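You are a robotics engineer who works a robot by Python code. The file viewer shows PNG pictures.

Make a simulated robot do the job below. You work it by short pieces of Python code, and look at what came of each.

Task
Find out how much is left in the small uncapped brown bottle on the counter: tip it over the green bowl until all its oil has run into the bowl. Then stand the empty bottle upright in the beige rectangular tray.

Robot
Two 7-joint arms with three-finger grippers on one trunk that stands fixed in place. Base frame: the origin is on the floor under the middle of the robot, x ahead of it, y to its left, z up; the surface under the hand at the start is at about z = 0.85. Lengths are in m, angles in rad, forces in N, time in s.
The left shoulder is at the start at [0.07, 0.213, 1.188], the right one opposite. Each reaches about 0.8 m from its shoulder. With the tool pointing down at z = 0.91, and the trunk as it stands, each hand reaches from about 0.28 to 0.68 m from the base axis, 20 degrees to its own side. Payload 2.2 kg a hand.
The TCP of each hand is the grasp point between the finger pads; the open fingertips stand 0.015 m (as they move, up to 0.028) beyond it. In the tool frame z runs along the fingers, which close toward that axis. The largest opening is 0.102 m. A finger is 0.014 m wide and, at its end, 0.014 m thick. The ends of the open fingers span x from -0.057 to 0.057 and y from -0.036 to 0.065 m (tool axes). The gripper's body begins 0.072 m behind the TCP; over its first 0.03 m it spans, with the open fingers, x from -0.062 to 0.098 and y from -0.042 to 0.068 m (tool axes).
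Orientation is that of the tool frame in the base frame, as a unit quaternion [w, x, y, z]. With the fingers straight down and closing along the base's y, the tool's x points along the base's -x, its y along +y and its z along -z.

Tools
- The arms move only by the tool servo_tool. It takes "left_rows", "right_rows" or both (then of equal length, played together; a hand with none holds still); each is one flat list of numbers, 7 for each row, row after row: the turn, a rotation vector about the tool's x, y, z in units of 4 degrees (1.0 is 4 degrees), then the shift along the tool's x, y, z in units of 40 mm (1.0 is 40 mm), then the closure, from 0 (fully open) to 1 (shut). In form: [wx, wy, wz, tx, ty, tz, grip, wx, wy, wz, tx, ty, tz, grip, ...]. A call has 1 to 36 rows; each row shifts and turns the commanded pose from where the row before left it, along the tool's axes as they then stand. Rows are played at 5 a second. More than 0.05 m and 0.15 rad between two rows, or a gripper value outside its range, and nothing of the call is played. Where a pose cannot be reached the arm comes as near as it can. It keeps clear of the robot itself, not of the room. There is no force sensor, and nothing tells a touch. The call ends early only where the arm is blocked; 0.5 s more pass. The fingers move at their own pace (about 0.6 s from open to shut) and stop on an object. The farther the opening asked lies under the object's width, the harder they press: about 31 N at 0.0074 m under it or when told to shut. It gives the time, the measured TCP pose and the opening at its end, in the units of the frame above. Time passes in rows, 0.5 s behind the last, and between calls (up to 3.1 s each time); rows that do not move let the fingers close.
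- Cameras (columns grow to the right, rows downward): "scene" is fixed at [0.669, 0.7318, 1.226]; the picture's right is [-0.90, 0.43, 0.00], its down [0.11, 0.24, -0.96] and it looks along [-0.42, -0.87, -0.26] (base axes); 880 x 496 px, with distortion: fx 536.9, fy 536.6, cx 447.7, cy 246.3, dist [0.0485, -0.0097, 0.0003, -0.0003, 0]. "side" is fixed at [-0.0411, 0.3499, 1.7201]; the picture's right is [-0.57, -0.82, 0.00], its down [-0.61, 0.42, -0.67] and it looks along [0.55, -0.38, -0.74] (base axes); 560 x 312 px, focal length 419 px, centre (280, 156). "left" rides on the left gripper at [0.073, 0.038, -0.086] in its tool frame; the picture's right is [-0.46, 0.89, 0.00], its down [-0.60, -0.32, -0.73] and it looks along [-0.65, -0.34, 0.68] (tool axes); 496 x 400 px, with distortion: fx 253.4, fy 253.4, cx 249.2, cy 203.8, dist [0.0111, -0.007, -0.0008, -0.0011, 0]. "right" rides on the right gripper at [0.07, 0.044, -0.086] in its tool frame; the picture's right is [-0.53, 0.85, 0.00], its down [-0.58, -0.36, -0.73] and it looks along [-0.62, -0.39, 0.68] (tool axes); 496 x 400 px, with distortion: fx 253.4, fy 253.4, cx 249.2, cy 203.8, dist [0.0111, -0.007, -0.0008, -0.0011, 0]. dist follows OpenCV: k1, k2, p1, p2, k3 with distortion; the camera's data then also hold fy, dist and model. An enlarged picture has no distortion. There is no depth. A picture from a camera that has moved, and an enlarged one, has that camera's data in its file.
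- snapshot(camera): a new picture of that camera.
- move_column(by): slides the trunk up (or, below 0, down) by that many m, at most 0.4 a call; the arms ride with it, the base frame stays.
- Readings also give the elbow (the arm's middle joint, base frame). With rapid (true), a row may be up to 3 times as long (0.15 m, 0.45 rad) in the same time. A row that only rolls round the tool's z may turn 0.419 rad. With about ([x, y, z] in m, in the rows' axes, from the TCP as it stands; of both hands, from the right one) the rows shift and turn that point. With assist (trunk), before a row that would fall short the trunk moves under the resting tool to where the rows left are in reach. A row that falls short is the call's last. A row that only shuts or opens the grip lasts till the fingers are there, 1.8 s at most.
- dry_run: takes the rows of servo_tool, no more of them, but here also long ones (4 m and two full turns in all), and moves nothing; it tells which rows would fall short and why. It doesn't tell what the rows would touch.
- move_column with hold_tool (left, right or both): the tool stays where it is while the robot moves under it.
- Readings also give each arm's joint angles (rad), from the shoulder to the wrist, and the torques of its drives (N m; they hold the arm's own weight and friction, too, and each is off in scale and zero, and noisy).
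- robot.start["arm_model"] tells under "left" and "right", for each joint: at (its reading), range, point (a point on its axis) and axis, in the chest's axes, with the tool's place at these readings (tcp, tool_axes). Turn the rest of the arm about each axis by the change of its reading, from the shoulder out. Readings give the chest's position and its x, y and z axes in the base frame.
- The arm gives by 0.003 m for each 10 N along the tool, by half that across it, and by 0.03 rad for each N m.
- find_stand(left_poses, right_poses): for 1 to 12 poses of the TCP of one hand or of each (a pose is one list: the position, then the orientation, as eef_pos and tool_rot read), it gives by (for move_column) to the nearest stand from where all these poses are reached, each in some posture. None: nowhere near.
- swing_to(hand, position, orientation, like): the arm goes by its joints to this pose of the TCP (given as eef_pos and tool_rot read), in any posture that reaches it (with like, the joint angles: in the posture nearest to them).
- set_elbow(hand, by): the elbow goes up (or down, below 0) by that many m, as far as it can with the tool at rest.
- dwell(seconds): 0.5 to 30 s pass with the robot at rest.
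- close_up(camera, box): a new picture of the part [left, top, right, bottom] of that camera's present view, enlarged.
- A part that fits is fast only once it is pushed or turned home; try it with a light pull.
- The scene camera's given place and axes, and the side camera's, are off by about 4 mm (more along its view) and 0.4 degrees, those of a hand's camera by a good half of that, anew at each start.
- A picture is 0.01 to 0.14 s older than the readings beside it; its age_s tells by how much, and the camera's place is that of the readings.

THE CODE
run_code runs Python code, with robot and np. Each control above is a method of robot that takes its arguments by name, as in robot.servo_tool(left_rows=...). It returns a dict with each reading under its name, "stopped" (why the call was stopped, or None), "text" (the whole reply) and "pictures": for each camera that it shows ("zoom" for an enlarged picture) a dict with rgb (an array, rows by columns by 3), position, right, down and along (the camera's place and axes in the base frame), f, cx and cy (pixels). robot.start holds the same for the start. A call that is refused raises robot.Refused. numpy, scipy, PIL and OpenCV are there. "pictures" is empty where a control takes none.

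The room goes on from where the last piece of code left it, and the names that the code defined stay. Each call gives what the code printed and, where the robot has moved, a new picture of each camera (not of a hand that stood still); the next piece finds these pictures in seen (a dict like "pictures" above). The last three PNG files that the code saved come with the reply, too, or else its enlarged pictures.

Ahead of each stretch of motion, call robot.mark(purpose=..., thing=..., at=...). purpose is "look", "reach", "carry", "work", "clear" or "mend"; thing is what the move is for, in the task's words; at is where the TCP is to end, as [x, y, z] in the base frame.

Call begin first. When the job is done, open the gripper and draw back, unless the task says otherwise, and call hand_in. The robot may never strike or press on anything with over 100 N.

Request:
begin()

```text
The code runs in /workdir/runs/start0.
t: 0.0
left_eef_pos: [0.4335, 0.1986, 1.2667]
left_tool_rot: [0.0, -0.001, 1.0, 0.0]
left_width: 0.1001
left_joint angles: [2.264, 0.677, -1.593, 1.482, 2.107, -2.011, 0.922]
left_joint torques: [12.66, -2.81, 4.87, -2.9, -0.06, -0.05, -0.05]
left_elbow: [0.2649, 0.3819, 1.3486]
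right_eef_pos: [0.5027, -0.2401, 1.2506]
right_tool_rot: [-0.001, 0.0, 1.0, 0.0]
right_width: 0.0995
right_joint angles: [2.178, 0.62, -1.644, 1.183, -1.201, 2.011, -2.513]
right_joint torques: [14.98, -1.01, 6.42, -2.42, 0.16, 0.11, -0.19]
right_elbow: [0.2894, -0.3644, 1.3367]
trunk travel left (down, up): [-0.725, 0.215]
chest position: [-0.0016, 0.0007, 1.188]
chest axes: [[1.0, 0.0, 0.0], [0.0, 1.0, 0.0], [0.0, 0.0, 1.0]]
at 0 s; pictures: scene, right, left, side
```

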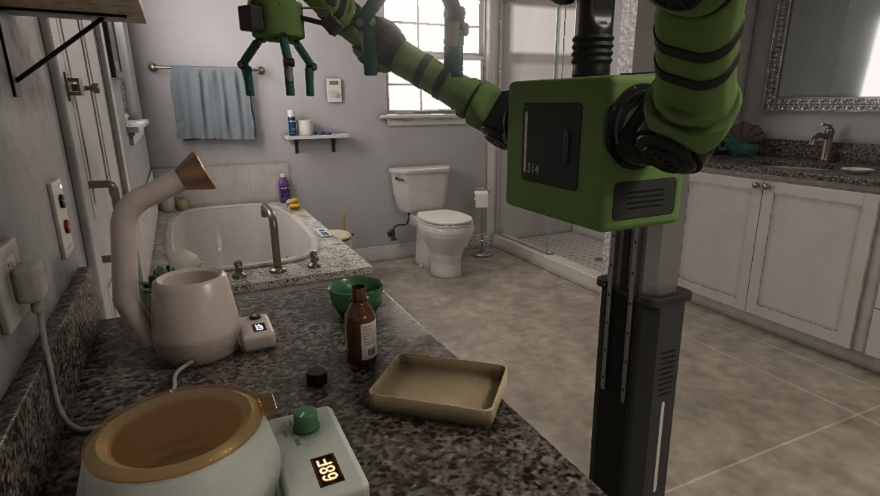

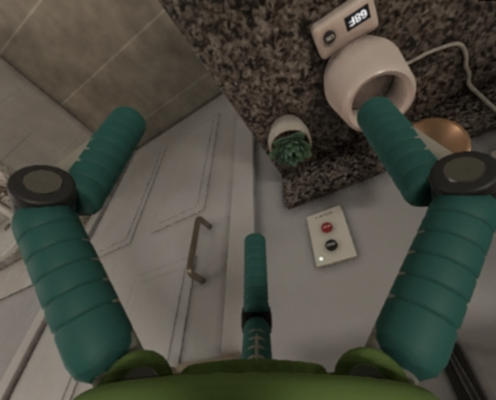

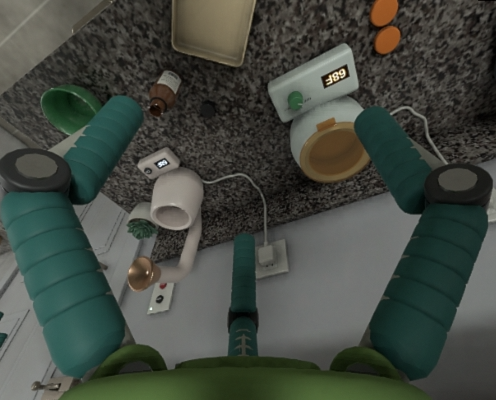

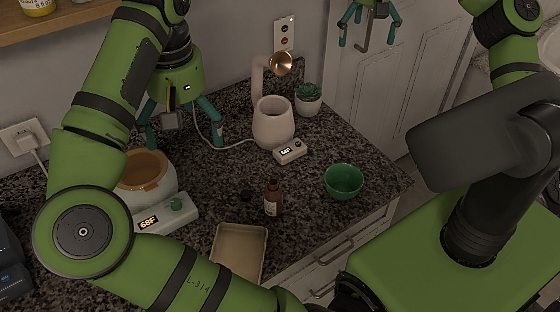

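```python
import numpy as np
from PIL import Image
print(robot.start.keys())
for k,v in robot.start['pictures'].items():
    print(k,{a:(b if a!='rgb' else b.shape) for a,b in v.items()})
print(robot.start['arm_model'])
z1=robot.close_up(camera='scene',box=[300,260,420,390])
z2=robot.close_up(camera='side',box=[195,140,385,300])
z3=robot.close_up(camera='left',box=[20,0,280,160])
for z in (z1,z2,z3):
    print({a:(b if a!='rgb' else b.shape) for a,b in z['pictures']['zoom'].items()})
```

```text
dict_keys(['stopped', 'text', 't', 'left_eef_pos', 'left_tool_rot', 'left_width', 'left_joint angles', 'left_joint torques', 'left_elbow', 'right_eef_pos', 'right_tool_rot', 'right_width', 'right_joint angles', 'right_joint torques', 'right_elbow', 'trunk travel left (down, up)', 'chest position', 'chest axes', 'pictures', 'arm_model'])
scene {'position': array([0.669 , 0.7318, 1.226 ]), 'right': array([-0.9016,  0.4327,  0.    ]), 'down': array([ 0.1142,  0.2379, -0.9645]), 'along': array([-0.4173, -0.8696, -0.2639]), 'f': 536.9, 'cx': 447.7, 'cy': 246.3, 'fy': 536.6, 'dist': array([ 0.0485, -0.0097,  0.0003, -0.0003,  0.    ]), 'model': 'radial', 'age_s': 0.109, 'rgb': (496, 880, 3)}
right {'position': array([ 0.4328, -0.1971,  1.3351]), 'right': array([0.5336, 0.8458, 0.0014]), 'down': array([ 0.5756, -0.3644,  0.7321]), 'along': array([ 0.6196, -0.3898, -0.6812]), 'f': 253.4, 'cx': 249.2, 'cy': 203.8, 'fy': 253.4, 'dist': array([ 0.0111, -0.007 , -0.0008, -0.0011,  0.    ]), 'model': 'radial', 'age_s': 0.087, 'rgb': (400, 496, 3)}
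left {'position': array([0.3608, 0.2371, 1.3521]), 'right': array([ 4.632e-01,  8.862e-01, -3.000e-04]), 'down': array([ 0.6046, -0.3157,  0.7314]), 'along': array([ 0.6481, -0.339 , -0.682 ]), 'f': 253.4, 'cx': 249.2, 'cy': 203.8, 'fy': 253.4, 'dist': array([ 0.0111, -0.007 , -0.0008, -0.0011,  0.    ]), 'model': 'radial', 'age_s': 0.109, 'rgb': (400, 496, 3)}
side {'position': array([-0.0411,  0.3499,  1.7201]), 'right': array([-0.5702, -0.8215,  0.    ]), 'down': array([-0.6062,  0.4207, -0.6749]), 'along': array([ 0.5544, -0.3848, -0.7379]), 'f': 419.0, 'cx': 280.0, 'cy': 156.0, 'age_s': 0.103, 'rgb': (312, 560, 3)}
{'left': {'at': [2.26387, 0.67736, -1.59349, 1.48144, 2.10626, -2.0101, 0.92188], 'range': [[-1.15192, 2.96706], [-0.40143, 2.56563], [-2.56563, 2.56563], [0.03491, 2.51327], [-2.86234, 2.86234], [-2.00713, 2.00713], [-3.00197, 3.00197]], 'point': [[0.07, 0.1462, 0.0], [0.07, 0.2133, 0.0], [0.1242, 0.27, 0.045], [0.2651, 0.3799, 0.1611], [0.3298, 0.3357, 0.2123], [0.4336, 0.1994, 0.2929], [0.4336, 0.1994, 0.2379]], 'axis': [[0.0, -1.0, 0.0], [-0.6389, 0.0, 0.7693], [-0.5995, -0.6267, -0.4978], [0.6277, 0.0177, -0.7782], [-0.5481, 0.7199, -0.4257], [-0.7957, -0.6057, 0.0001], [-0.0002, 0.0005, 1.0]], 'slides': [False, False, False, False, False, False, False], 'tcp': [0.4336, 0.1993, 0.0794], 'tool_axes': [[-1.0, -0.0017, -0.0002], [-0.0017, 1.0, -0.0005], [0.0002, -0.0005, -1.0]]}, 'right': {'at': [2.17782, 0.61872, -1.64462, 1.18264, -1.19991, 2.00992, -2.51293], 'range': [[-1.15192, 2.96706], [-0.40143, 2.56563], [-2.56563, 2.56563], [0.03491, 2.51327], [-2.86234, 2.86234], [-2.00713, 2.00713], [-3.00197, 3.00197]], 'point': [[0.07, -0.1463, 0.0], [0.07, -0.2133, 0.0], [0.1306, -0.2658, 0.042], [0.2867, -0.3649, 0.1479], [0.3641, -0.3417, 0.1952], [0.5026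, -0.2409, 0.2757], [0.5026, -0.2409, 0.2207]], 'axis': [[0.0, -1.0, 0.0], [0.5703, 0.0, -0.8214], [0.6691, -0.58, 0.4646], [-0.5337, 0.06, 0.8435], [0.732, 0.5324, 0.4252], [-0.5882, 0.8087, 0.0], [0.0, 0.0, -1.0]], 'slides': [False, False, False, False, False, False, False], 'tcp': [0.5026, -0.241, 0.0622], 'tool_axes': [[-1.0, -0.0001, 0.0], [-0.0001, 1.0, 0.0], [0.0, 0.0, -1.0]]}}
{'position': array([0.669 , 0.7318, 1.226 ]), 'right': array([-0.9016,  0.4327,  0.    ]), 'down': array([ 0.1142,  0.2379, -0.9645]), 'along': array([-0.4173, -0.8696, -0.2639]), 'f': 2060.9, 'cx': 775.3, 'cy': -52.5, 'age_s': 0.109, 'rgb': (497, 880, 3)}
{'position': array([-0.0411,  0.3499,  1.7201]), 'right': array([-0.5702, -0.8215,  0.    ]), 'down': array([-0.6062,  0.4207, -0.6749]), 'along': array([ 0.5544, -0.3848, -0.7379]), 'f': 817.0, 'cx': 260.5, 'cy': 31.2, 'age_s': 0.103, 'rgb': (312, 560, 3)}
{'position': array([0.3608, 0.2371, 1.3521]), 'right': array([ 4.632e-01,  8.862e-01, -3.000e-04]), 'down': array([ 0.6046, -0.3157,  0.7314]), 'along': array([ 0.6481, -0.339 , -0.682 ]), 'f': 486.1, 'cx': 436.8, 'cy': 390.0, 'age_s': 0.109, 'rgb': (394, 496, 3)}
at 0 s; pictures: 002_zoom.png, 003_zoom.png, 004_zoom.png
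```

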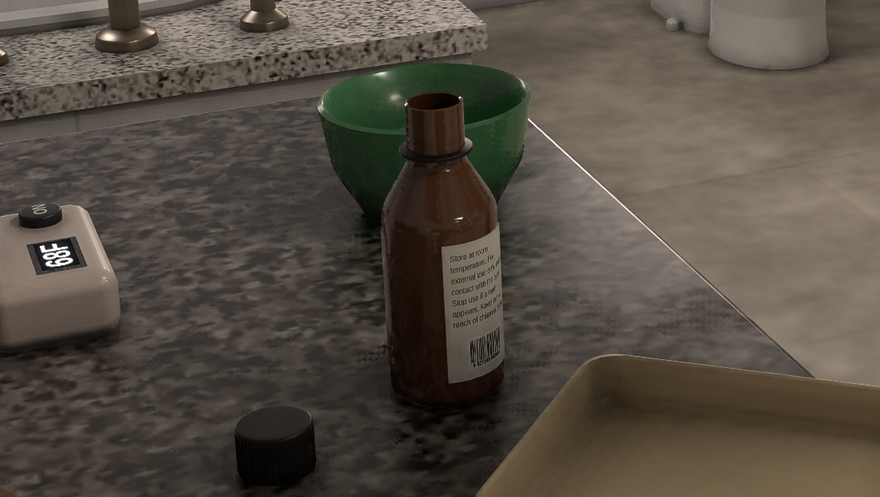

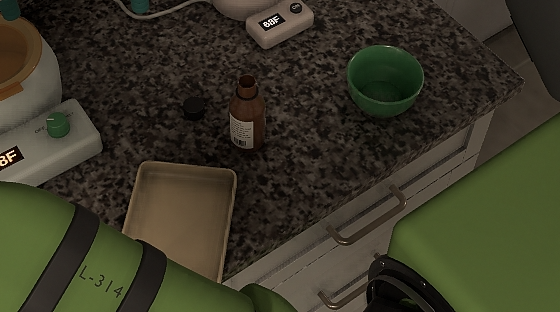

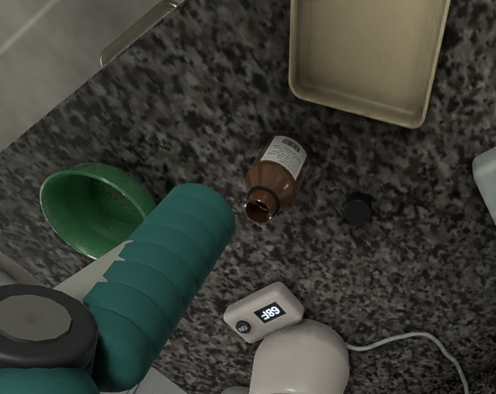

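```python
import cv2
Z1,Z2,Z3=[z['pictures']['zoom'] for z in (z1,z2,z3)]
def ray(c,u,v):
    x=(u-c['cx'])/c['f']; y=(v-c['cy'])/c.get('fy',c['f'])
    if 'dist' in c:
        K=np.array([[c['f'],0,c['cx']],[0,c.get('fy',c['f']),c['cy']],[0,0,1]])
        x,y=cv2.undistortPoints(np.array([[[u,v]]],float),K,np.array(c['dist']))[0,0]
    d=c['along']+x*c['right']+y*c['down']
    return np.array(c['position']),d/np.linalg.norm(d)
def tri(*obs):
    A=np.zeros((3,3));b=np.zeros(3);R=[ray(*o) for o in obs]
    for p,d in R:
        M=np.eye(3)-np.outer(d,d);A+=M;b+=M@p
    X=np.linalg.solve(A,b)
    return X.round(4),[round(float(np.linalg.norm(np.cross(X-p,d))),4) for p,d in R]
def onz(c,u,v,z):
    p,d=ray(c,u,v);return (p+d*(z-p[2])/d[2]).round(4)
def proj(c,P):
    P=np.atleast_2d(P)-c['position']
    x=P@c['right']/(P@c['along']);y=P@c['down']/(P@c['along'])
    if 'dist' in c:
        k1,k2,p1,p2,k3=c['dist'];r2=x*x+y*y;s=1+k1*r2+k2*r2**2+k3*r2**3
        x,y=x*s+2*p1*x*y+p2*(r2+2*x*x),y*s+p1*(r2+2*y*y)+2*p2*x*y
    return np.c_[c['cx']+c['f']*x,c['cy']+c.get('fy',c['f'])*y]
print('mouth',tri((Z1,434,101),(Z2,247,82),(Z3,258,210)))
print('cap',tri((Z1,274,420),(Z2,193,104),(Z3,357,211)))
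print('bowl',tri((Z1,424,99),(Z2,385,74),(Z3,99,212)))
za=robot.close_up(camera='side',box=[250,150,370,220])['pictures']['zoom']
zb=robot.close_up(camera='scene',box=[350,330,530,440])['pictures']['zoom']
zc=robot.close_up(camera='left',box=[130,0,280,130])['pictures']['zoom']
```

```text
mouth (array([0.4664, 0.0153, 0.9656]), [0.0013, 0.0017, 0.0026])
cap (array([0.5413, 0.0506, 0.8676]), [0.0007, 0.0023, 0.0027])
bowl (array([ 0.4173, -0.1658,  0.9004]), [0.0041, 0.0031, 0.007])
at 0 s; pictures: 005_zoom.png, 006_zoom.png, 007_zoom.png
```

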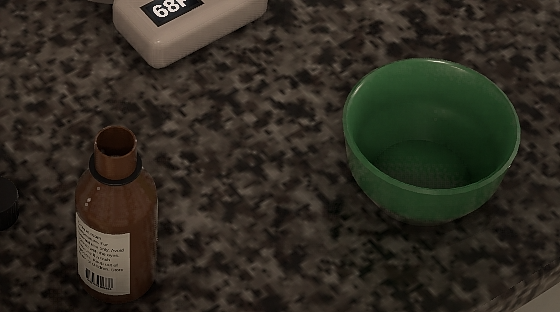

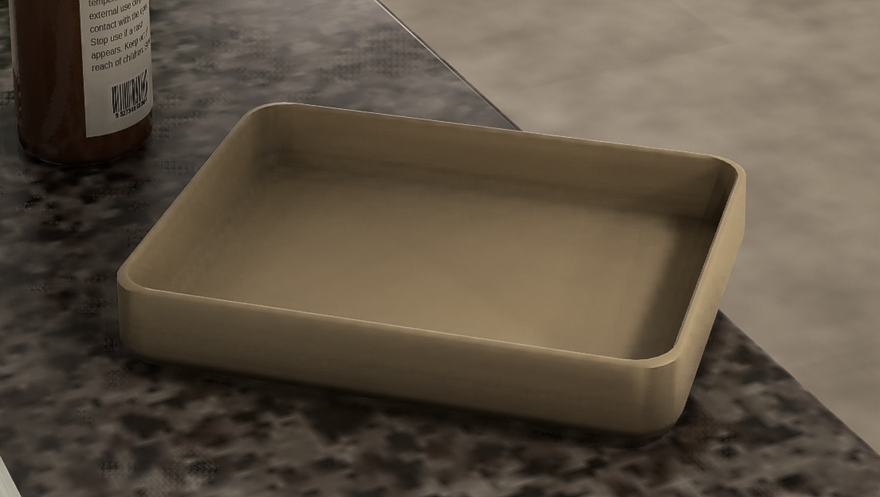

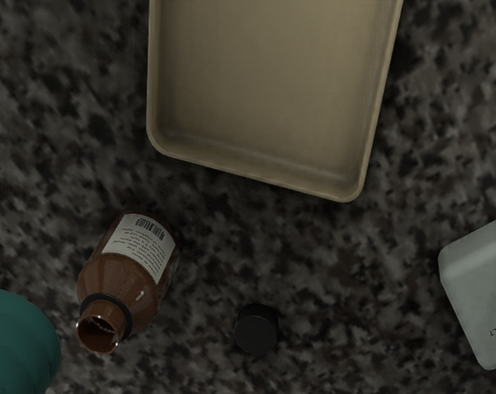

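```python
from scipy.optimize import least_squares
print('mouth',tri((Z1,434,101),(za,116,141),(zc,98,334)))
# bowl rim (outer) 
obs=[(za,[(343,118),(520,135),(423,58),(435,195),(370,75),(490,82),(370,171),(495,177)]),(Z1,[(318,108),(531,91),(425,63),(425,136),(360,72),(490,69)]),(Z3,[(40,200),(90,163),(55,175),(60,240),(130,174)])]
def res(p):
    r=[]
    for c,pts in obs:
        th=np.linspace(0,2*np.pi,1440)
        uv=proj(c,np.c_[p[0]+p[3]*np.cos(th),p[1]+p[3]*np.sin(th),p[2]+0*th])
        for q in pts: r.append(np.min(np.linalg.norm(uv-q,axis=1))/c['f']*0.8*1000)
    return r
s=least_squares(res,[.417,-.166,.9,.05],diff_step=1e-3);print(s.x,np.round(s.fun,1))
for z in (0.90,0.905,.91):
    print(z,onz(za,431,126,z),onz(Z1,424,99,z))
# tray
print(tri((zb,268,104),(Z2,141,161),(zc,152,150)))
print(tri((zb,268,104),(Z2,235,170),(zc,152,150)))
print(tri((zb,120,279),(Z2,141,161),(zc,355,199)))
for z in (0.872,0.877):
    print([onz(zb,*p,z) for p in [(268,104),(738,161),(668,364),(120,279)]])
# bottle
for nm,(u,v) in dict(bl=(391,385),br=(504,378),bf=(448,408),sl=(382,215),sr=(497,210),nl=(405,101),nr=(463,101),ring=(436,149),n0=(438,165)).items():
    p,d=ray(Z1,u,v);m=np.array([.4664,.0153]);t=((m-p[:2])@d[:2])/(d[:2]@d[:2]);X=p+t*d;print(nm,X.round(4),np.linalg.norm(X[:2]-m).round(4))
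print(onz(Z1,448,408,.85),onz(Z1,275,484,.85))
```

```text
mouth (array([0.4669, 0.0148, 0.9658]), [0.0008, 0.0016, 0.0021])
[ 0.41993788 -0.16303141  0.90121684  0.05491665] [ 5.9  1.7  1.   4.7  3.7  1.1  5.8  4.2  3.3  4.3  0.5  2.3  1.   1.
  4.5  3.9  7.8  8.3 12.7]
0.9 [ 0.4202 -0.167   0.9   ] [ 0.4205 -0.1697  0.9   ]
0.905 [ 0.4174 -0.1638  0.905 ] [ 0.4243 -0.1559  0.905 ]
0.91 [ 0.4146 -0.1607  0.91  ] [ 0.4281 -0.1421  0.91  ]
(array([0.4416, 0.1295, 0.928 ]), [0.0198, 0.0424, 0.0527])
(array([0.4227, 0.064 , 0.874 ]), [0.0018, 0.0018, 0.0017])
(array([0.4974, 0.151 , 0.8761]), [0.0007, 0.0024, 0.0028])
[array([0.4211, 0.0634, 0.872 ]), array([0.3064, 0.1605, 0.872 ]), array([0.3808, 0.2471, 0.872 ]), array([0.4961, 0.1451, 0.872 ])]
[array([0.4246, 0.0728, 0.877 ]), array([0.3115, 0.1686, 0.877 ]), array([0.3849, 0.254 , 0.877 ]), array([0.4985, 0.1534, 0.877 ])]
bl [0.4885 0.0098 0.8499] 0.0228
br [0.4465 0.0216 0.8491] 0.0209
bf [0.4677 0.0149 0.8377] 0.0013
sl [0.4884 0.0098 0.9211] 0.0227
sr [0.4467 0.0215 0.92  ] 0.0207
nl [0.478  0.0122 0.9661] 0.012
nr [0.4572 0.018  0.9648] 0.0095
ring [0.4677 0.0149 0.9462] 0.0013
n0 [0.4672 0.0151 0.9396] 0.0009
[0.474  0.0376 0.85  ] [0.5458 0.0654 0.85  ]
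at 0 s; pictures: none, as the robot has not moved
```

```python
def res(p):
    r=[]
    for c,pts in obs:
        for q in pts:
            o,d=ray(c,*q);X=o+d*(p[2]-o[2])/d[2]
            r.append((np.linalg.norm(X[:2]-p[:2])-p[3])*1000*(abs(d[2])**.5))
    return r
s=least_squares(res,[.417,-.166,.9,.05]);print(s.x,np.round(s.fun,1))
g1=robot.close_up(camera='scene',box=[205,0,385,105])['pictures']['zoom']
g2=robot.close_up(camera='side',box=[110,30,270,160])['pictures']['zoom']
g3=robot.close_up(camera='scene',box=[320,280,400,372])['pictures']['zoom']
```

```text
[ 0.41866518 -0.16420163  0.90211858  0.05236951] [-3.  -1.4  0.1 -4.  -2.3 -0.9 -4.1 -3.8 -0.2 -3.1  0.1 -0.6  1.7 -2.7
  2.3  4.6 -1.8  6.  11.6]
at 0 s; pictures: 008_zoom.png, 009_zoom.png, 010_zoom.png
```

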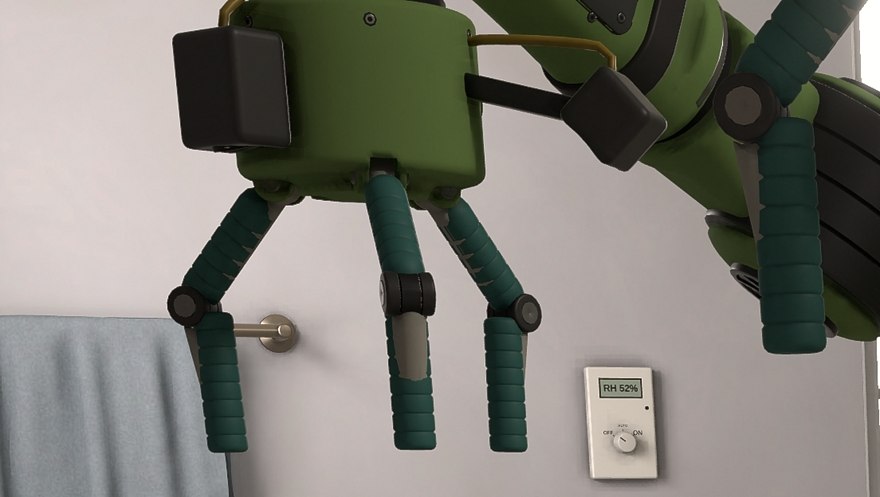

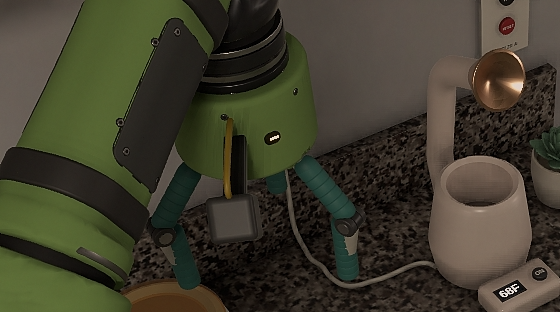

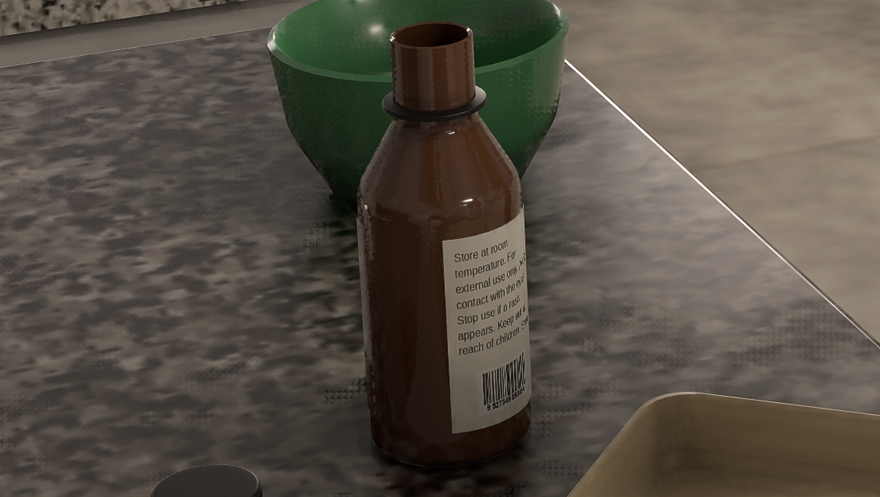

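```python
from scipy.spatial.transform import Rotation as Rot
from PIL import ImageDraw
def q2R(q): return Rot.from_quat([q[1],q[2],q[3],q[0]]).as_matrix()
def R2q(R):
    x,y,z,w=Rot.from_matrix(R).as_quat();return [float(w),float(x),float(y),float(z)]
st=robot.start
pR=np.array(st['right_eef_pos']);RR=q2R(st['right_tool_rot'])
def inplane(c,u,v,ang):
    # point in the tool's radial plane at angle ang
    a=np.radians(ang);e=RR@np.array([np.cos(a),np.sin(a),0]);n=RR@np.array([-np.sin(a),np.cos(a),0])
    o,d=ray(c,u,v);X=o+d*((pR-o)@n)/(d@n);return round((X-pR)@e,4),round((X-pR)@RR[:,2],4)
for ang,pts in ((210,[(227,451),(208,451),(247,451),(215,315),(186,305),(167,305),(262,195),(240,170)]),(330,[(508,451),(489,451),(527,451),(503,318),(524,313),(541,313),(450,205)])):
    print(ang,[inplane(g1,*p,ang) for p in pts])
for a in (90,210,330):
    print(a,proj(g1,pR+RR@np.array([.057*np.cos(np.radians(a)),.057*np.sin(np.radians(a)),.015])))
m=np.array([.4669,.0148])
def prof(c,pairs):
    for (u1,v1),(u2,v2) in pairs:
        X=[]
        for u,v in ((u1,v1),(u2,v2)):
            p,d=ray(c,u,v);t=((m-p[:2])@d[:2])/(d[:2]@d[:2]);X.append(p+t*d)
        print('z',round((X[0][2]+X[1][2])/2,4),'r',round(np.linalg.norm(X[0]-X[1])/2,4),((X[0]+X[1])/2).round(4))
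prof(g3,[((390,37),(473,35)),((393,95),(476,92)),((382,104),(487,100)),((391,122),(479,117)),((372,157),(502,152)),((358,197),(520,188)),((362,300),(526,296)),((371,432),(531,424))])
print(onz(g3,452,466,.85))
```

```text
210 [(np.float64(0.0641), np.float64(0.0203)), (np.float64(0.0711), np.float64(0.0203)), (np.float64(0.0567), np.float64(0.0203)), (np.float64(0.0637), np.float64(-0.0261)), (np.float64(0.074), np.float64(-0.0295)), (np.float64(0.0809), np.float64(-0.0295)), (np.float64(0.0427), np.float64(-0.0658)), (np.float64(0.0498), np.float64(-0.074))]
330 [(np.float64(0.0497), np.float64(0.0204)), (np.float64(0.0406), np.float64(0.0204)), (np.float64(0.059), np.float64(0.0203)), (np.float64(0.0516), np.float64(-0.0268)), (np.float64(0.0619), np.float64(-0.029)), (np.float64(0.0703), np.float64(-0.0294)), (np.float64(0.0303), np.float64(-0.0644))]
90 [[429.30377049 433.61942911]]
210 [[244.48723835 435.64485106]]
330 [[521.72696185 436.27069553]]
z 0.9649 r 0.0109 [0.4676 0.0148 0.9649]
z 0.9486 r 0.011 [0.4675 0.0148 0.9486]
z 0.9462 r 0.0139 [0.4676 0.0149 0.9462]
z 0.9412 r 0.0117 [0.4677 0.0148 0.9412]
z 0.9312 r 0.0173 [0.4676 0.015  0.9312]
z 0.9203 r 0.0217 [0.4676 0.0153 0.9203]
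z 0.8893 r 0.0221 [0.4676 0.0153 0.8893]
z 0.8501 r 0.0219 [0.4673 0.0154 0.8501]
[0.4736 0.0364 0.85  ]
at 0 s; pictures: none, as the robot has not moved
```

```python
h1=robot.close_up(camera='side',box=[320,0,420,56])['pictures']['zoom']
h2=robot.close_up(camera='scene',box=[340,0,490,85])['pictures']['zoom']
h3=robot.close_up(camera='side',box=[130,95,240,157])['pictures']['zoom']
pL=np.array(st['left_eef_pos']);RL=q2R(st['left_tool_rot'])
def tips(p,R,r=.057,z=.015): return np.array([p+R@np.array([r*np.cos(np.radians(a)),r*np.sin(np.radians(a)),z]) for a in (90,210,330)])
print(proj(h1,tips(pR,RR)));print(proj(h2,tips(pL,RL)));print(proj(h3,tips(pL,RL)))
```

```text
[[123.8412961  256.21790654]
 [207.58862246 130.00590708]
 [385.78009515 243.65840371]]
[[671.23727083 408.58998288]
 [205.3305887  424.5945388 ]
 [703.47723347 434.96828474]]
[[126.94318914 270.44710988]
 [306.21229012  76.41581007]
 [451.18831066 250.7047319 ]]
at 0 s; pictures: 011_zoom.png, 012_zoom.png, 013_zoom.png
```

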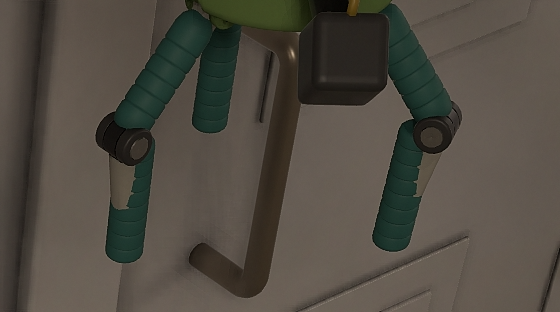

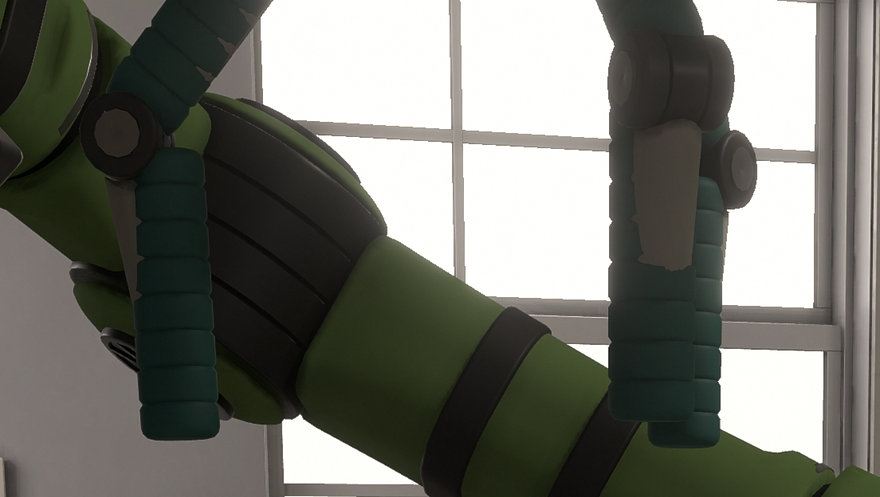

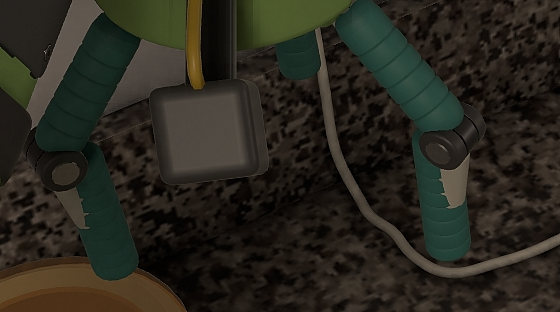

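```python
tR=tips(pR,RR);tL=tips(pL,RL)
known=[('scene',g1,(415,448),tR[0]),('scene',g1,(227,450),tR[1]),('scene',g1,(508,450),tR[2]),
 ('scene',h2,(652,419),tL[0]),('scene',h2,(180,437),tL[1]),('scene',h2,(684,445),tL[2]),
 ('side',h1,(124,254),tR[0]),('side',h1,(209,125),tR[1]),('side',h1,(391,242),tR[2]),
 ('side',h3,(116,268),tL[0]),('side',h3,(299,69),tL[1]),('side',h3,(447,251),tL[2])]
free={'mouth':[('scene',g3,(431,35)),('side',za,(116,141)),('left',zc,(98,334))],
 'cap':[('scene',Z1,(274,420)),('side',Z2,(193,104)),('left',zc,(255,335))],
 'btn':[('scene',Z1,(40,211)),('side',Z2,(296,7)),('left',Z3,(243,328))],
 'tA':[('scene',zb,(268,104)),('side',Z2,(235,170)),('left',zc,(152,150))],
 'tD':[('scene',zb,(120,279)),('side',Z2,(141,161)),('left',zc,(355,199))],
 'bowl':[('scene',Z1,(424,97)),('side',za,(431,126))]}
names=['scene','side','left'];sig={'scene':(.004,.007),'side':(.004,.007),'left':(.0023,.004)}
def adj(c,p):
    c=dict(c);R=Rot.from_rotvec(p[3:6]).as_matrix()
    c['position']=c['position']+p[:3]
    for k in ('right','down','along'): c[k]=R@c[k]
    return c
fk=list(free)
def res(x):
    P={n:x[6*i:6*i+6] for i,n in enumerate(names)};r=[]
    for n in names: r+=list(P[n][:3]/sig[n][0])+list(P[n][3:]/sig[n][1])
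    def e(n,c,uv,X,s):
        c=adj(c,P[n]);D=np.linalg.norm(X-c['position']);return list((proj(c,X)[0]-uv)/c['f']*D/s)
    for n,c,uv,X in known: r+=e(n,c,uv,X,.001)
    for j,k in enumerate(fk):
        for n,c,uv in free[k]: r+=e(n,c,uv,x[18+3*j:21+3*j],.0007 if k in('mouth','cap','btn') else .0015)
    return np.array(r)
x0=np.r_[np.zeros(18),np.concatenate([tri(*[(c,*uv) for n,c,uv in free[k]])[0] for k in fk])]
s=least_squares(res,x0);CAL={n:s.x[6*i:6*i+6] for i,n in enumerate(names)}
print({k:v.round(4) for k,v in CAL.items()});print(s.fun.round(1))
for j,k in enumerate(fk): print(k,s.x[18+3*j:21+3*j].round(4))
m=s.x[18:20]
G3=adj(g3,CAL['scene'])
prof(G3,[((390,37),(473,35)),((393,95),(476,92)),((382,104),(487,100)),((391,122),(479,117)),((372,157),(502,152)),((358,197),(520,188)),((362,300),(526,296)),((371,432),(531,424))])
for z in (.846,.85,.854): 
    X=onz(G3,452,466,z);print(z,X,np.linalg.norm(X[:2]-m))
for z in (.875,.878): print([onz(adj(zb,CAL['scene']),*p,z) for p in [(268,104),(738,161),(668,364),(120,279)]])
A=adj(za,CAL['side']);zb_=s.x[-1]
print([onz(A,*p,zb_) for p in [(343,118),(520,135),(423,58),(435,195)]], np.linalg.norm(onz(A,343,118,zb_)-onz(A,520,135,zb_))/2)
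S=adj(st['pictures']['side'],CAL['side']);print('edge',onz(S,414,184,.85),onz(S,270,278,.85))
```

```text
{'scene': array([-0.0024, -0.0018, -0.0004, -0.0058, -0.0031, -0.0036]), 'side': array([ 0.0037, -0.0025, -0.0034, -0.0028,  0.0039,  0.0024]), 'left': array([ 0.0005, -0.0005,  0.0008,  0.0015,  0.0007,  0.0004])}
[-0.6 -0.5 -0.1 -0.8 -0.4 -0.5  0.9 -0.6 -0.9 -0.4  0.6  0.3  0.2 -0.2
  0.3  0.4  0.2  0.1 -0.5 -0.3  0.7  0.1 -0.4 -0.2 -0.3 -0.   0.6  0.1
 -0.   0.1  0.4 -0.5  0.3  0.5 -0.9 -0.2  0.5 -0.3  0.3  1.  -0.6 -0.8
  0.3  0.1 -0.3  0.5 -0.3  0.7  0.3  0.1  0.2 -0.1  0.2  0.2 -0.2 -0.2
  0.2 -0.2  0.2 -0.4 -1.5 -0.4 -0.4  0.3 -0.3 -0.9  0.2 -0.   0.3  0.1
  0.3  0.2  0.6  0.5 -0.  -0.7]
mouth [0.4644 0.0159 0.9696]
cap [0.5386 0.0509 0.872 ]
btn [ 0.5927 -0.1534  0.8871]
tA [0.421  0.0641 0.8778]
tD [0.4949 0.1504 0.8795]
bowl [ 0.4171 -0.1649  0.907 ]
z 0.9695 r 0.0109 [0.4645 0.016  0.9695]
z 0.9533 r 0.0109 [0.4645 0.016  0.9533]
z 0.9509 r 0.0138 [0.4647 0.0161 0.9509]
z 0.9459 r 0.0116 [0.4647 0.016  0.9459]
z 0.936 r 0.0172 [0.4647 0.0162 0.936 ]
z 0.9251 r 0.0215 [0.4647 0.0164 0.9251]
z 0.8944 r 0.022 [0.4648 0.0164 0.8944]
z 0.8556 r 0.0218 [0.4648 0.0164 0.8556]
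0.846 [0.4661 0.0199 0.846 ] 0.004365983166003151
0.85 [0.4682 0.0274 0.85  ] 0.01213302729091792
0.854 [0.4703 0.0349 0.854 ] 0.019916799277958672
[array([0.4176, 0.0609, 0.875 ]), array([0.3043, 0.1598, 0.875 ]), array([0.379 , 0.2463, 0.875 ]), array([0.4929, 0.1427, 0.875 ])]
[array([0.4197, 0.0666, 0.878 ]), array([0.3074, 0.1647, 0.878 ]), array([0.3814, 0.2504, 0.878 ]), array([0.4944, 0.1478, 0.878 ])]
[array([ 0.4483, -0.1269,  0.907 ]), array([ 0.3829, -0.2007,  0.907 ]), array([ 0.4574, -0.1933,  0.907 ]), array([ 0.3777, -0.1342,  0.907 ])] 0.04930415803966231
edge [ 0.328  -0.3402  0.85  ] [0.3225 0.1209 0.85  ]
at 0 s; pictures: none, as the robot has not moved
```

```python
AM=st['arm_model']
def fk_(side,q,chest=np.array([-0.0016,0.0007,1.188])):
    M=AM[side];R=np.eye(3);t=np.zeros(3);pts=[]
    for i in range(7):
        a=np.array(M['axis'][i]);a=a/np.linalg.norm(a);p=np.array(M['point'][i])
        pts.append(R@p+t+chest)
        Ri=Rot.from_rotvec(a*(q[i]-M['at'][i])).as_matrix()
        t=R@(p-Ri@p)+t;R=R@Ri
    return R@np.array(M['tcp'])+t+chest,R@np.array(M['tool_axes']).T,np.array(pts)
print(fk_('right',st['right_joint angles'])[:2])
def ik(side,p,R,q0,chest=np.array([-0.0016,0.0007,1.188]),w=.01):
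    lo,hi=np.array(AM[side]['range']).T
    q0=np.clip(q0,lo+1e-3,hi-1e-3)
    def f(q):
        P,RRr,_=fk_(side,q,chest);return np.r_[(P-p)*5,Rot.from_matrix(RRr@R.T).as_rotvec(),w*(q-q0)]
    s=least_squares(f,q0,bounds=(lo,hi));return s.x,np.linalg.norm(s.fun[:6])
def pose(head,pitch,up):
    # tool z at heading/pitch(down); 'up' = tool-frame angle of the direction that points up
    h,p,u=np.radians([head,pitch,up])
    z=np.array([np.cos(h)*np.cos(p),np.sin(h)*np.cos(p),-np.sin(p)]);x=np.array([np.cos(h)*np.sin(p),np.sin(h)*np.sin(p),np.cos(p)])
    return np.c_[x,np.cross(z,x),z]@Rot.from_rotvec([0,0,-u]).as_matrix()
from scipy.spatial.transform import Slerp
for side,head in (('right',35),('left',-35)):
  for up in (0,60,120,240,300):
    q=np.array(st[side+'_joint angles']);p0=np.array(st[side+'_eef_pos']);R0=q2R(st[side+'_tool_rot'])
    R1=pose(head,23,up);p1=np.array([.4646,.016,.912]);S=Slerp([0,1],Rot.from_matrix([R0,R1]));em=0
    for t in np.linspace(0,1,16):
        q,e=ik(side,p0+(p1-p0)*t,S(t).as_matrix(),q);em=max(em,e)
    print(side,up,'turn',np.degrees(Rot.from_matrix(R0.T@R1).magnitude()).round(),q.round(2),round(em,3),fk_(side,q)[2][3].round(2))
```

```text
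(array([ 0.50084275, -0.24095827,  1.25037316]), array([[-9.99999696e-01,  7.54030970e-04,  2.24401740e-04],
       [ 7.53923121e-04,  9.99999605e-01, -4.80304362e-04],
       [-2.24763816e-04, -4.80135035e-04, -9.99999859e-01]]))
right 0 turn 151.0 [-0.21 -0.36 -0.21  2.16 -2.86  1.02 -0.7 ] 0.004 [ 0.04 -0.1   0.91]
right 60 turn 104.0 [-0.21 -0.37 -0.21  2.16 -2.86  1.03 -1.76] 0.003 [ 0.04 -0.1   0.91]
right 120 turn 71.0 [-0.21 -0.39 -0.2   2.16 -2.86  1.03 -2.83] 0.023 [ 0.04 -0.09  0.91]
right 240 turn 111.0 [ 1.12  0.66 -1.6   2.15 -2.86  0.92 -3.  ] 0.242 [ 0.3  -0.37  1.08]
right 300 turn 159.0 [ 1.98 -0.2  -2.57  2.16 -2.86  1.26 -2.66] 0.276 [ 0.35 -0.14  1.28]
left 0 turn 151.0 [-0.07  0.14 -0.42  2.2   0.26 -0.91  3.  ] 0.001 [0.07 0.25 0.89]
left 60 turn 159.0 [ 1.7   0.38 -2.53  2.2  -0.37 -1.15  0.18] 0.0 [0.36 0.31 1.2 ]
left 120 turn 112.0 [ 1.4   0.64 -2.16  2.2  -0.34 -1.01  0.82] 0.0 [0.32 0.37 1.13]
left 240 turn 71.0 [ 0.97  0.76 -1.67  2.2  -0.25 -0.9   2.47] 0.0 [0.26 0.4  1.05]
left 300 turn 104.0 [ 0.48  0.69 -1.12  2.2  -0.09 -0.83  3.  ] 0.0 [0.2  0.39 0.97]
at 0 s; pictures: none, as the robot has not moved
```

```python
ZC=.855;B=np.array([.4646,.016])
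PROF=np.array([(0,ZC),(.022,ZC),(.022,.925),(.0116,.946),(.011,.949),(.0138,.950),(.0138,.952),(.011,.953),(.011,.9695),(0,.9695)])
pp=np.concatenate([np.linspace(PROF[i],PROF[i+1],200) for i in range(len(PROF)-1)])
from scipy.spatial import cKDTree
from matplotlib.path import Path
T=cKDTree(pp);PP=Path(PROF)
def sd(X):
    a=np.c_[np.linalg.norm(X[:,:2]-B,axis=1),X[:,2]];d=T.query(a)[0];return np.where(PP.contains_points(a),-d,d)
def ext(r): return np.sqrt(.049**2-(r+.010-.036)**2)-np.sqrt(.049**2-.031**2)
def finger(p,R,r,a,n=60):
    a=np.radians(a);zz=np.linspace(-.031,.015,n)+ext(r)
    return p+np.c_[r*np.cos(a)+0*zz,r*np.sin(a)+0*zz,zz]@R.T
def gaps(p,R,r):
    o=[]
    for a in (90,330,210):   # upper, lower, single
        F=finger(p,R,r,a);d=sd(F)-.007;i=d.argmin();o.append((d[i],F[i,2],(i/59*.046-.046)))
    return np.array(o)
def gp(head,pitch,dl,lat,z,dep=0.0):
    R=pose(head,pitch,120-dl);h=np.radians(head)
    return np.r_[B+lat*np.array([-np.sin(h),np.cos(h)])+dep*np.array([np.cos(h),np.sin(h)]),z],R
for pitch in (12,16,20):
  for z in (.910,.912,.914):
    s=least_squares(lambda x:gaps(*gp(-38,pitch,x[0],x[1]/1000,z),x[2]/1000)[:,0]*1000,[8,6,36],diff_step=1e-2)
    p,R=gp(-38,pitch,s.x[0],s.x[1]/1000,z)
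    print(pitch,z,s.x.round(1),gaps(p,R,s.x[2]/1000)[:,1:].round(3).tolist())
    for r in (.040,.043,.046): print('    r',r,(gaps(p,R,r)[:,0]*1000).round(1),'low',round(finger(p,R,r,330)[:,2].min()-.007,4))
```

```text
Traceback (most recent call last):
  File "code9", line 6, in <module>
    from matplotlib.path import Path
ModuleNotFoundError: No module named 'matplotlib'
at 0 s; pictures: none, as the robot has not moved
```

```python
T=cKDTree(pp)
def sd(X):
    a=np.c_[np.linalg.norm(X[:,:2]-B,axis=1),X[:,2]];d=T.query(a)[0]
    ins=(a[:,1]>ZC)&(a[:,1]<.9695)&(a[:,0]<np.interp(a[:,1],PROF[1:-1,1],PROF[1:-1,0]))
    return np.where(ins,-d,d)
def ext(r): return np.sqrt(.049**2-(r+.010-.036)**2)-np.sqrt(.049**2-.031**2)
def finger(p,R,r,a,n=60):
    a=np.radians(a);zz=np.linspace(-.031,.015,n)+ext(r)
    return p+np.c_[r*np.cos(a)+0*zz,r*np.sin(a)+0*zz,zz]@R.T
def gaps(p,R,r):
    o=[]
    for a in (90,330,210):   # upper, lower, single
        F=finger(p,R,r,a);d=sd(F)-.007;i=d.argmin();o.append((d[i],F[i,2],(i/59*.046-.046)))
    return np.array(o)
def gp(head,pitch,dl,lat,z,dep=0.0):
    R=pose(head,pitch,120-dl);h=np.radians(head)
    return np.r_[B+lat*np.array([-np.sin(h),np.cos(h)])+dep*np.array([np.cos(h),np.sin(h)]),z],R
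for pitch in (12,16,20):
  for z in (.910,.912,.914):
    s=least_squares(lambda x:gaps(*gp(-38,pitch,x[0],x[1]/1000,z),x[2]/1000)[:,0]*1000,[8,6,36],diff_step=1e-2)
    p,R=gp(-38,pitch,s.x[0],s.x[1]/1000,z)
    print(pitch,z,s.x.round(1),gaps(p,R,s.x[2]/1000)[:,1:].round(3).tolist())
    for r in (.040,.043,.046): print('    r',r,(gaps(p,R,r)[:,0]*1000).round(1),'low',round(finger(p,R,r,330)[:,2].min()-.007,4))
```

```text
12 0.91 [ 7.9  6.8 36.1] [[0.944, -0.03], [0.881, -0.019], [0.905, -0.024]]
    r 0.04 [1.3 2.4 3.8] low 0.8671
    r 0.043 [2.2 4.2 6.8] low 0.865
    r 0.046 [3.4 6.1 9.8] low 0.863
12 0.912 [ 8.4  6.6 36. ] [[0.947, -0.034], [0.883, -0.019], [0.907, -0.024]]
    r 0.04 [0.5 2.5 4. ] low 0.8694
    r 0.043 [1.7 4.3 6.9] low 0.8673
    r 0.046 [3.4 6.2 9.9] low 0.8652
12 0.914 [ 7.7  6.9 36.2] [[0.948, -0.033], [0.885, -0.019], [0.909, -0.024]]
    r 0.04 [1.2 2.3 3.8] low 0.8711
    r 0.043 [2.7 4.2 6.7] low 0.8689
    r 0.046 [4.8 6.  9.7] low 0.8669
16 0.91 [ 8.1  6.7 36.1] [[0.944, -0.032], [0.881, -0.017], [0.905, -0.023]]
    r 0.04 [1.  2.4 3.9] low 0.8661
    r 0.043 [2.  4.3 6.8] low 0.8641
    r 0.046 [3.3 6.1 9.8] low 0.8622
16 0.912 [ 8.1  6.7 36.1] [[0.947, -0.037], [0.883, -0.017], [0.907, -0.023]]
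    r 0.04 [0.9 2.4 3.9] low 0.8681
    r 0.043 [2.1 4.3 6.8] low 0.8661
    r 0.046 [3.9 6.1 9.8] low 0.8642
16 0.914 [ 7.6  6.9 36.2] [[0.949, -0.035], [0.884, -0.017], [0.909, -0.023]]
    r 0.04 [1.4 2.3 3.7] low 0.8699
    r 0.043 [3.  4.1 6.7] low 0.8679
    r 0.046 [5.1 6.  9.7] low 0.866
20 0.91 [ 8.4  6.6 36. ] [[0.944, -0.034], [0.88, -0.015], [0.905, -0.023]]
    r 0.04 [0.6 2.5 3.9] low 0.8653
    r 0.043 [1.7 4.3 6.9] low 0.8635
    r 0.046 [3.3 6.2 9.9] low 0.8617
20 0.912 [ 7.8  6.8 36.2] [[0.948, -0.039], [0.882, -0.015], [0.907, -0.023]]
    r 0.04 [1.2 2.3 3.8] low 0.8671
    r 0.043 [2.5 4.2 6.8] low 0.8652
    r 0.046 [4.4 6.  9.7] low 0.8634
20 0.914 [ 7.5  6.9 36.2] [[0.95, -0.037], [0.884, -0.015], [0.909, -0.023]]
    r 0.04 [1.5 2.3 3.7] low 0.869
    r 0.043 [3.3 4.1 6.7] low 0.8671
    r 0.046 [5.5 5.9 9.7] low 0.8653
at 0 s; pictures: none, as the robot has not moved
```

```python
def rows_from(p0,R0,poses,grips):
    out=[];p,R=np.array(p0,float),R0
    if np.isscalar(grips): grips=[grips]*len(poses)
    for (p1,R1),g in zip(poses,grips):
        w=Rot.from_matrix(R.T@R1).as_rotvec();t=R.T@(p1-p)
        out+=list(w/np.radians(4))+list(t/.04)+[float(g)];p,R=p1,R1
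    a=np.array(out).reshape(-1,7)
    print('rows',len(a),'max turn',(np.linalg.norm(a[:,:3],axis=1).max()*np.radians(4)).round(3),'max step',(np.linalg.norm(a[:,3:6],axis=1).max()*.04).round(4))
    return [float(x) for x in out]
def ease(n,a=.3):
    t=(np.arange(n)+.5)/n;v=np.minimum(1,np.minimum(t/a,(1-t)/a));v=np.sin(v*np.pi/2);return np.cumsum(v)/v.sum()
def bez(P,t):
    P=[np.array(p,float) for p in P]
    while len(P)>1: P=[a*(1-t)+b*t for a,b in zip(P,P[1:])]
    return P[0]
HEAD=-38;PITCH=16;DL=7.5
hv=np.array([np.cos(np.radians(HEAD)),np.sin(np.radians(HEAD)),0]);lv=np.array([-hv[1],hv[0],0]);UP=np.array([0,0,1.])
pG,RG=gp(HEAD,PITCH,DL,.0068,.909)
pPre=pG-.06*hv+.055*UP+.003*lv
S=Slerp([0,1],Rot.from_matrix([RL,RG]))
e=ease(20)
path=[(bez([pL,pL+[-.02,-.02,-.12],pPre-.04*hv+.07*UP,pPre],t),S(min(1,t)).as_matrix()) for t in e]
rows=rows_from(pL,RL,path,list(np.minimum(.235,.235*e*1.5)))
print(pG,pPre,R2q(RG))
d=robot.dry_run(left_rows=rows);print(d['text'])
q=np.array(st['left_joint angles'])
for p,R in path[1::2]:
    q,er=ik('left',p,R,q);print(p.round(3),q.round(2),round(er,4),fk_('left',q)[2][3].round(2))
```

```text
rows 20 max turn 0.136 max step 0.0239
[0.4687865  0.02135847 0.909     ] [0.42335284 0.06066219 0.964     ] [0.5819827741165889, 0.6357154652929043, 0.4834092728691969, 0.1532232773538662]
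left hand would fall short: row 10, 11, 12, 13, 14, 15, 16, 17, 18, 19 (row 10: joint 4 at its end (1 is at the shoulder); short by 0.012 m and 0.07 rad; another posture of the arm reaches the last pose; with assist the robot looks for a place from which the rows are in reach)
[0.432 0.196 1.255] [ 2.25  0.7  -1.59  1.57  2.07 -1.96  0.91] 0.0 [0.26 0.39 1.34]
[0.426 0.188 1.223] [ 2.23  0.78 -1.57  1.81  1.97 -1.84  0.88] 0.0 [0.25 0.41 1.33]
[0.419 0.173 1.18 ] [ 2.18  0.85 -1.57  2.1   1.8  -1.68  0.87] 0.0001 [0.25 0.42 1.31]
[0.413 0.153 1.138] [ 2.11  0.89 -1.59  2.35  1.55 -1.53  0.88] 0.0001 [0.25 0.43 1.3 ]
[0.409 0.131 1.097] [ 2.    0.88 -1.66  2.51  1.24 -1.45  0.87] 0.0424 [0.26 0.43 1.28]
[0.407 0.109 1.058] [ 1.84  0.82 -1.72  2.51  0.94 -1.38  0.76] 0.1759 [0.29 0.42 1.24]
[0.409 0.089 1.023] [ 1.58  0.86 -1.82  2.51  0.41 -1.22  0.61] 0.2227 [0.29 0.43 1.18]
[0.414 0.073 0.992] [ 1.33  0.95 -1.95  2.51 -0.24 -1.06  0.58] 0.1031 [0.26 0.44 1.13]
[0.42  0.063 0.971] [ 1.29  0.97 -2.01  2.48 -0.44 -0.97  0.53] 0.0001 [0.25 0.45 1.12]
[0.423 0.061 0.964] [ 1.27  0.98 -2.02  2.43 -0.53 -0.9   0.54] 0.0 [0.25 0.45 1.12]
at 0 s; pictures: scene, side
```

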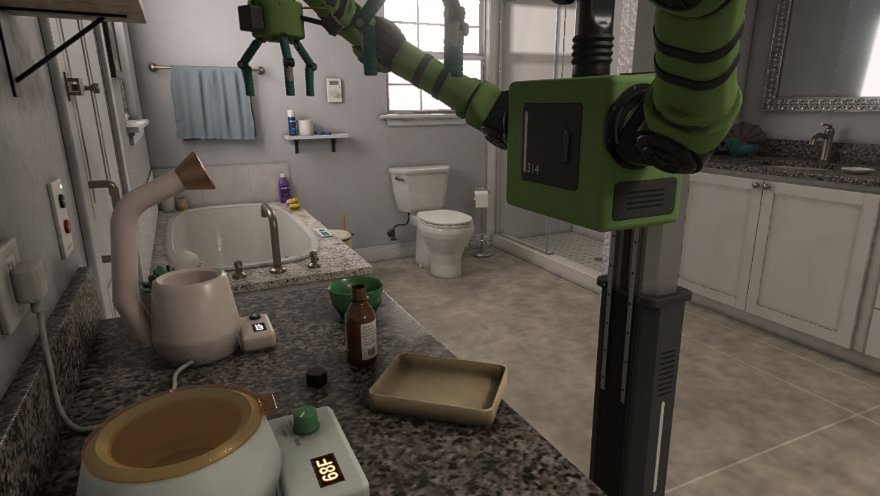

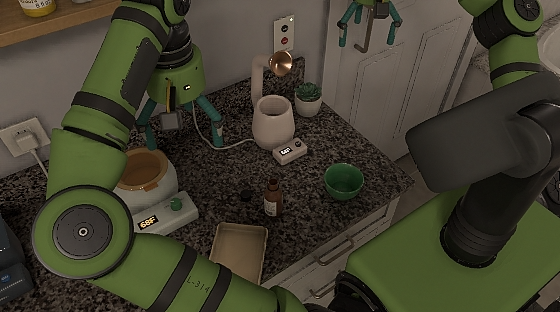

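```python
HEAD=-48
hv=np.array([np.cos(np.radians(HEAD)),np.sin(np.radians(HEAD)),0]);lv=np.array([-hv[1],hv[0],0])
pG,RG=gp(HEAD,PITCH,DL,.0068,.909)
pPre=pG-.06*hv+.055*UP+.003*lv
S=Slerp([0,1],Rot.from_matrix([RL,RG]))
e=ease(21)
path=[(bez([pL,pL+[.015,-.04,-.11],pPre+[.01,.015,.09],pPre],t),S(min(1,t)).as_matrix()) for t in e]
rows=rows_from(pL,RL,path,list(np.minimum(.235,.235*e*1.5)))
print(pG,pPre,R2q(RG))
d=robot.dry_run(left_rows=rows);print(d['text'])
q=np.array(st['left_joint angles'])
for p,R in path[::2]:
    q,er=ik('left',p,R,q);print(p.round(3),q.round(2),round(er,4),fk_('left',q)[2][3].round(2))
for dz in (0,.04,.06):
    qq,er=ik('left',np.array([.405,.162,.912+dz]),RG,q);print('tray',qq.round(2),round(er,4))
SC=adj(st['pictures']['scene'],CAL['scene'])
print('warmer',tri((SC,330,406),(S_:=adj(st['pictures']['side'],CAL['side']),186,191)),onz(SC,368,480,.89),onz(S_,198,209,.89))
```

```text
rows 21 max turn 0.138 max step 0.0216
[0.46965338 0.02055009 0.909     ] [0.43173498 0.06714617 0.964     ] [0.5931224424996785, 0.6754282702477387, 0.42616350108690365, 0.10191707557968867]
left hand would fall short: row 12, 13, 14, 15, 16, 17, 18, 19, 20 (row 12: joint 4 at its end (1 is at the shoulder); short by 0.009 m and 0.07 rad; another posture of the arm reaches the last pose; with assist the robot looks for a place from which the rows are in reach)
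[0.434 0.198 1.264] [ 2.26  0.68 -1.59  1.49  2.1  -2.    0.92] 0.0 [0.26 0.38 1.35]
[0.436 0.19  1.245] [ 2.24  0.72 -1.58  1.63  2.03 -1.91  0.88] 0.0 [0.26 0.39 1.34]
[0.439 0.176 1.212] [ 2.2   0.78 -1.57  1.85  1.9  -1.76  0.82] 0.0 [0.26 0.41 1.33]
[0.441 0.157 1.174] [ 2.13  0.84 -1.57  2.09  1.71 -1.59  0.77] 0.0001 [0.26 0.42 1.31]
[0.442 0.138 1.136] [ 2.05  0.89 -1.6   2.31  1.45 -1.43  0.74] 0.0001 [0.26 0.43 1.29]
[0.442 0.119 1.099] [ 1.94  0.93 -1.67  2.47  1.11 -1.29  0.71] 0.0001 [0.26 0.44 1.26]
[0.44  0.101 1.062] [ 1.78  0.97 -1.76  2.51  0.76 -1.14  0.58] 0.0597 [0.26 0.45 1.22]
[0.438 0.086 1.027] [ 1.56  1.03 -1.84  2.51  0.3  -0.92  0.48] 0.0652 [0.25 0.46 1.18]
[0.435 0.074 0.995] [ 1.37  1.08 -1.89  2.48 -0.13 -0.76  0.45] 0.0001 [0.23 0.47 1.15]
[0.433 0.069 0.972] [ 1.24  1.09 -1.87  2.38 -0.42 -0.57  0.48] 0.0001 [0.22 0.47 1.13]
[0.432 0.067 0.964] [ 1.19  1.1  -1.85  2.34 -0.54 -0.5   0.51] 0.0001 [0.22 0.47 1.12]
tray [ 1.13  1.35 -1.99  2.22 -1.53 -0.38  1.35] 0.0009
tray [ 1.1   1.44 -1.84  2.32 -1.35 -0.26  1.22] 0.0011
tray [ 1.11  1.48 -1.78  2.37 -1.22 -0.21  1.12] 0.0012
warmer (array([0.5692, 0.1942, 0.9192]), [0.0212, 0.0212]) [0.5491 0.3158 0.89  ] [0.5502 0.1753 0.89  ]
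at 0 s; pictures: scene, side
```

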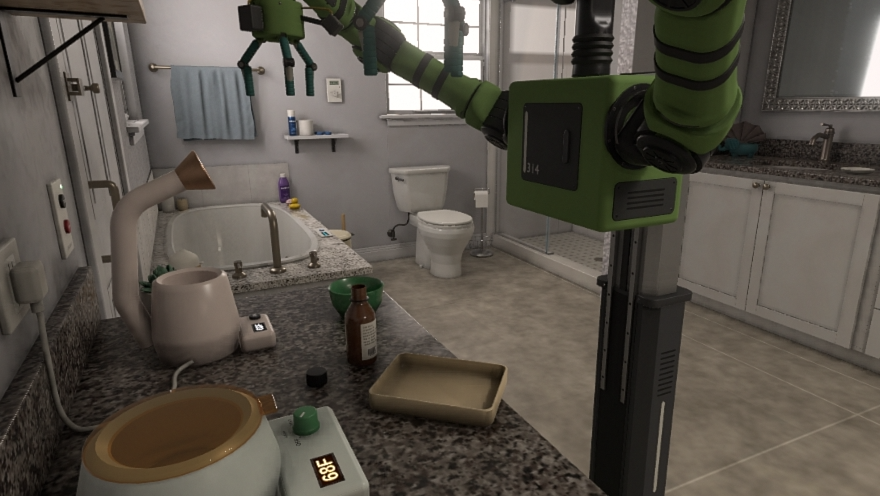

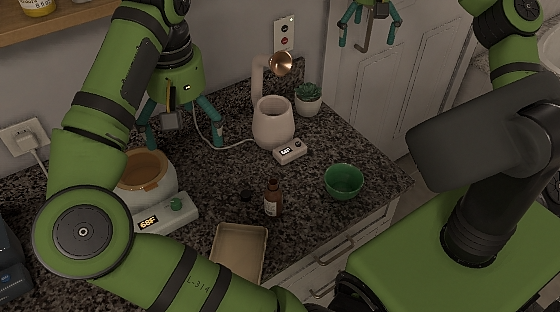

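```python
HEAD=-45
hv=np.array([np.cos(np.radians(HEAD)),np.sin(np.radians(HEAD)),0]);lv=np.array([-hv[1],hv[0],0])
pG,RG=gp(HEAD,PITCH,DL,.0068,.909)
pPre=pG-.06*hv+.055*UP+.003*lv
S=Slerp([0,1],Rot.from_matrix([RL,RG]))
e=ease(21)
path=[(bez([pL,pL+[.05,-.04,-.11],pPre+[.055,.025,.10],pPre],t),S(min(1,t)).as_matrix()) for t in e]
rows=rows_from(pL,RL,path,list(np.minimum(.235,.235*e*1.5)))
print(pG,pPre,R2q(RG))
d=robot.dry_run(left_rows=rows);print(d['text'])
q=np.array(st['left_joint angles'])
for p,R in path[::2]:
    q,er=ik('left',p,R,q);print(p.round(3),q.round(2),round(er,4),fk_('left',q)[2][3].round(2),[round(sd(finger(p,R,.046,a)).min()-.007,3) for a in (90,330,210)])
```

```text
rows 21 max turn 0.135 max step 0.0213
[0.46940833 0.02080833 0.909     ] [0.42910324 0.06535605 0.964     ] [0.5902513162330584, 0.6640411579100681, 0.44369811641470347, 0.11740828666087684]
every row is in reach
[0.435 0.198 1.264] [ 2.26  0.68 -1.59  1.49  2.09 -2.    0.91] 0.0 [0.26 0.38 1.35] [np.float64(0.343), np.float64(0.31), np.float64(0.304)]
[0.443 0.19  1.245] [ 2.23  0.7  -1.59  1.6   2.02 -1.91  0.86] 0.0 [0.26 0.39 1.34] [np.float64(0.324), np.float64(0.288), np.float64(0.285)]
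[0.454 0.177 1.213] [ 2.19  0.75 -1.58  1.79  1.88 -1.76  0.79] 0.0 [0.26 0.4  1.33] [np.float64(0.291), np.float64(0.25), np.float64(0.252)]
[0.464 0.159 1.176] [ 2.12  0.8  -1.59  2.    1.69 -1.58  0.72] 0.0001 [0.26 0.41 1.31] [np.float64(0.254), np.float64(0.207), np.float64(0.213)]
[0.47  0.14  1.139] [ 2.04  0.86 -1.62  2.2   1.44 -1.42  0.68] 0.0001 [0.26 0.42 1.29] [np.float64(0.218), np.float64(0.166), np.float64(0.173)]
[0.47  0.122 1.103] [ 1.94  0.9  -1.69  2.37  1.12 -1.27  0.65] 0.0001 [0.27 0.43 1.26] [np.float64(0.182), np.float64(0.129), np.float64(0.132)]
[0.467 0.104 1.067] [ 1.79  0.95 -1.78  2.48  0.72 -1.15  0.61] 0.0001 [0.26 0.44 1.23] [np.float64(0.145), np.float64(0.097), np.float64(0.091)]
[0.458 0.088 1.031] [ 1.62  0.99 -1.87  2.51  0.29 -1.    0.55] 0.0001 [0.26 0.45 1.19] [np.float64(0.106), np.float64(0.071), np.float64(0.051)]
[0.445 0.075 0.997] [ 1.44  1.04 -1.94  2.47 -0.13 -0.82  0.51] 0.0001 [0.24 0.46 1.15] [np.float64(0.069), np.float64(0.052), np.float64(0.022)]
[0.434 0.068 0.973] [ 1.3   1.06 -1.95  2.4  -0.44 -0.68  0.52] 0.0001 [0.23 0.46 1.13] [np.float64(0.042), np.float64(0.036), np.float64(0.029)]
[0.429 0.065 0.964] [ 1.25  1.06 -1.95  2.37 -0.56 -0.62  0.55] 0.0001 [0.23 0.46 1.12] [np.float64(0.033), np.float64(0.033), np.float64(0.033)]
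at 0 s; pictures: scene, side
```

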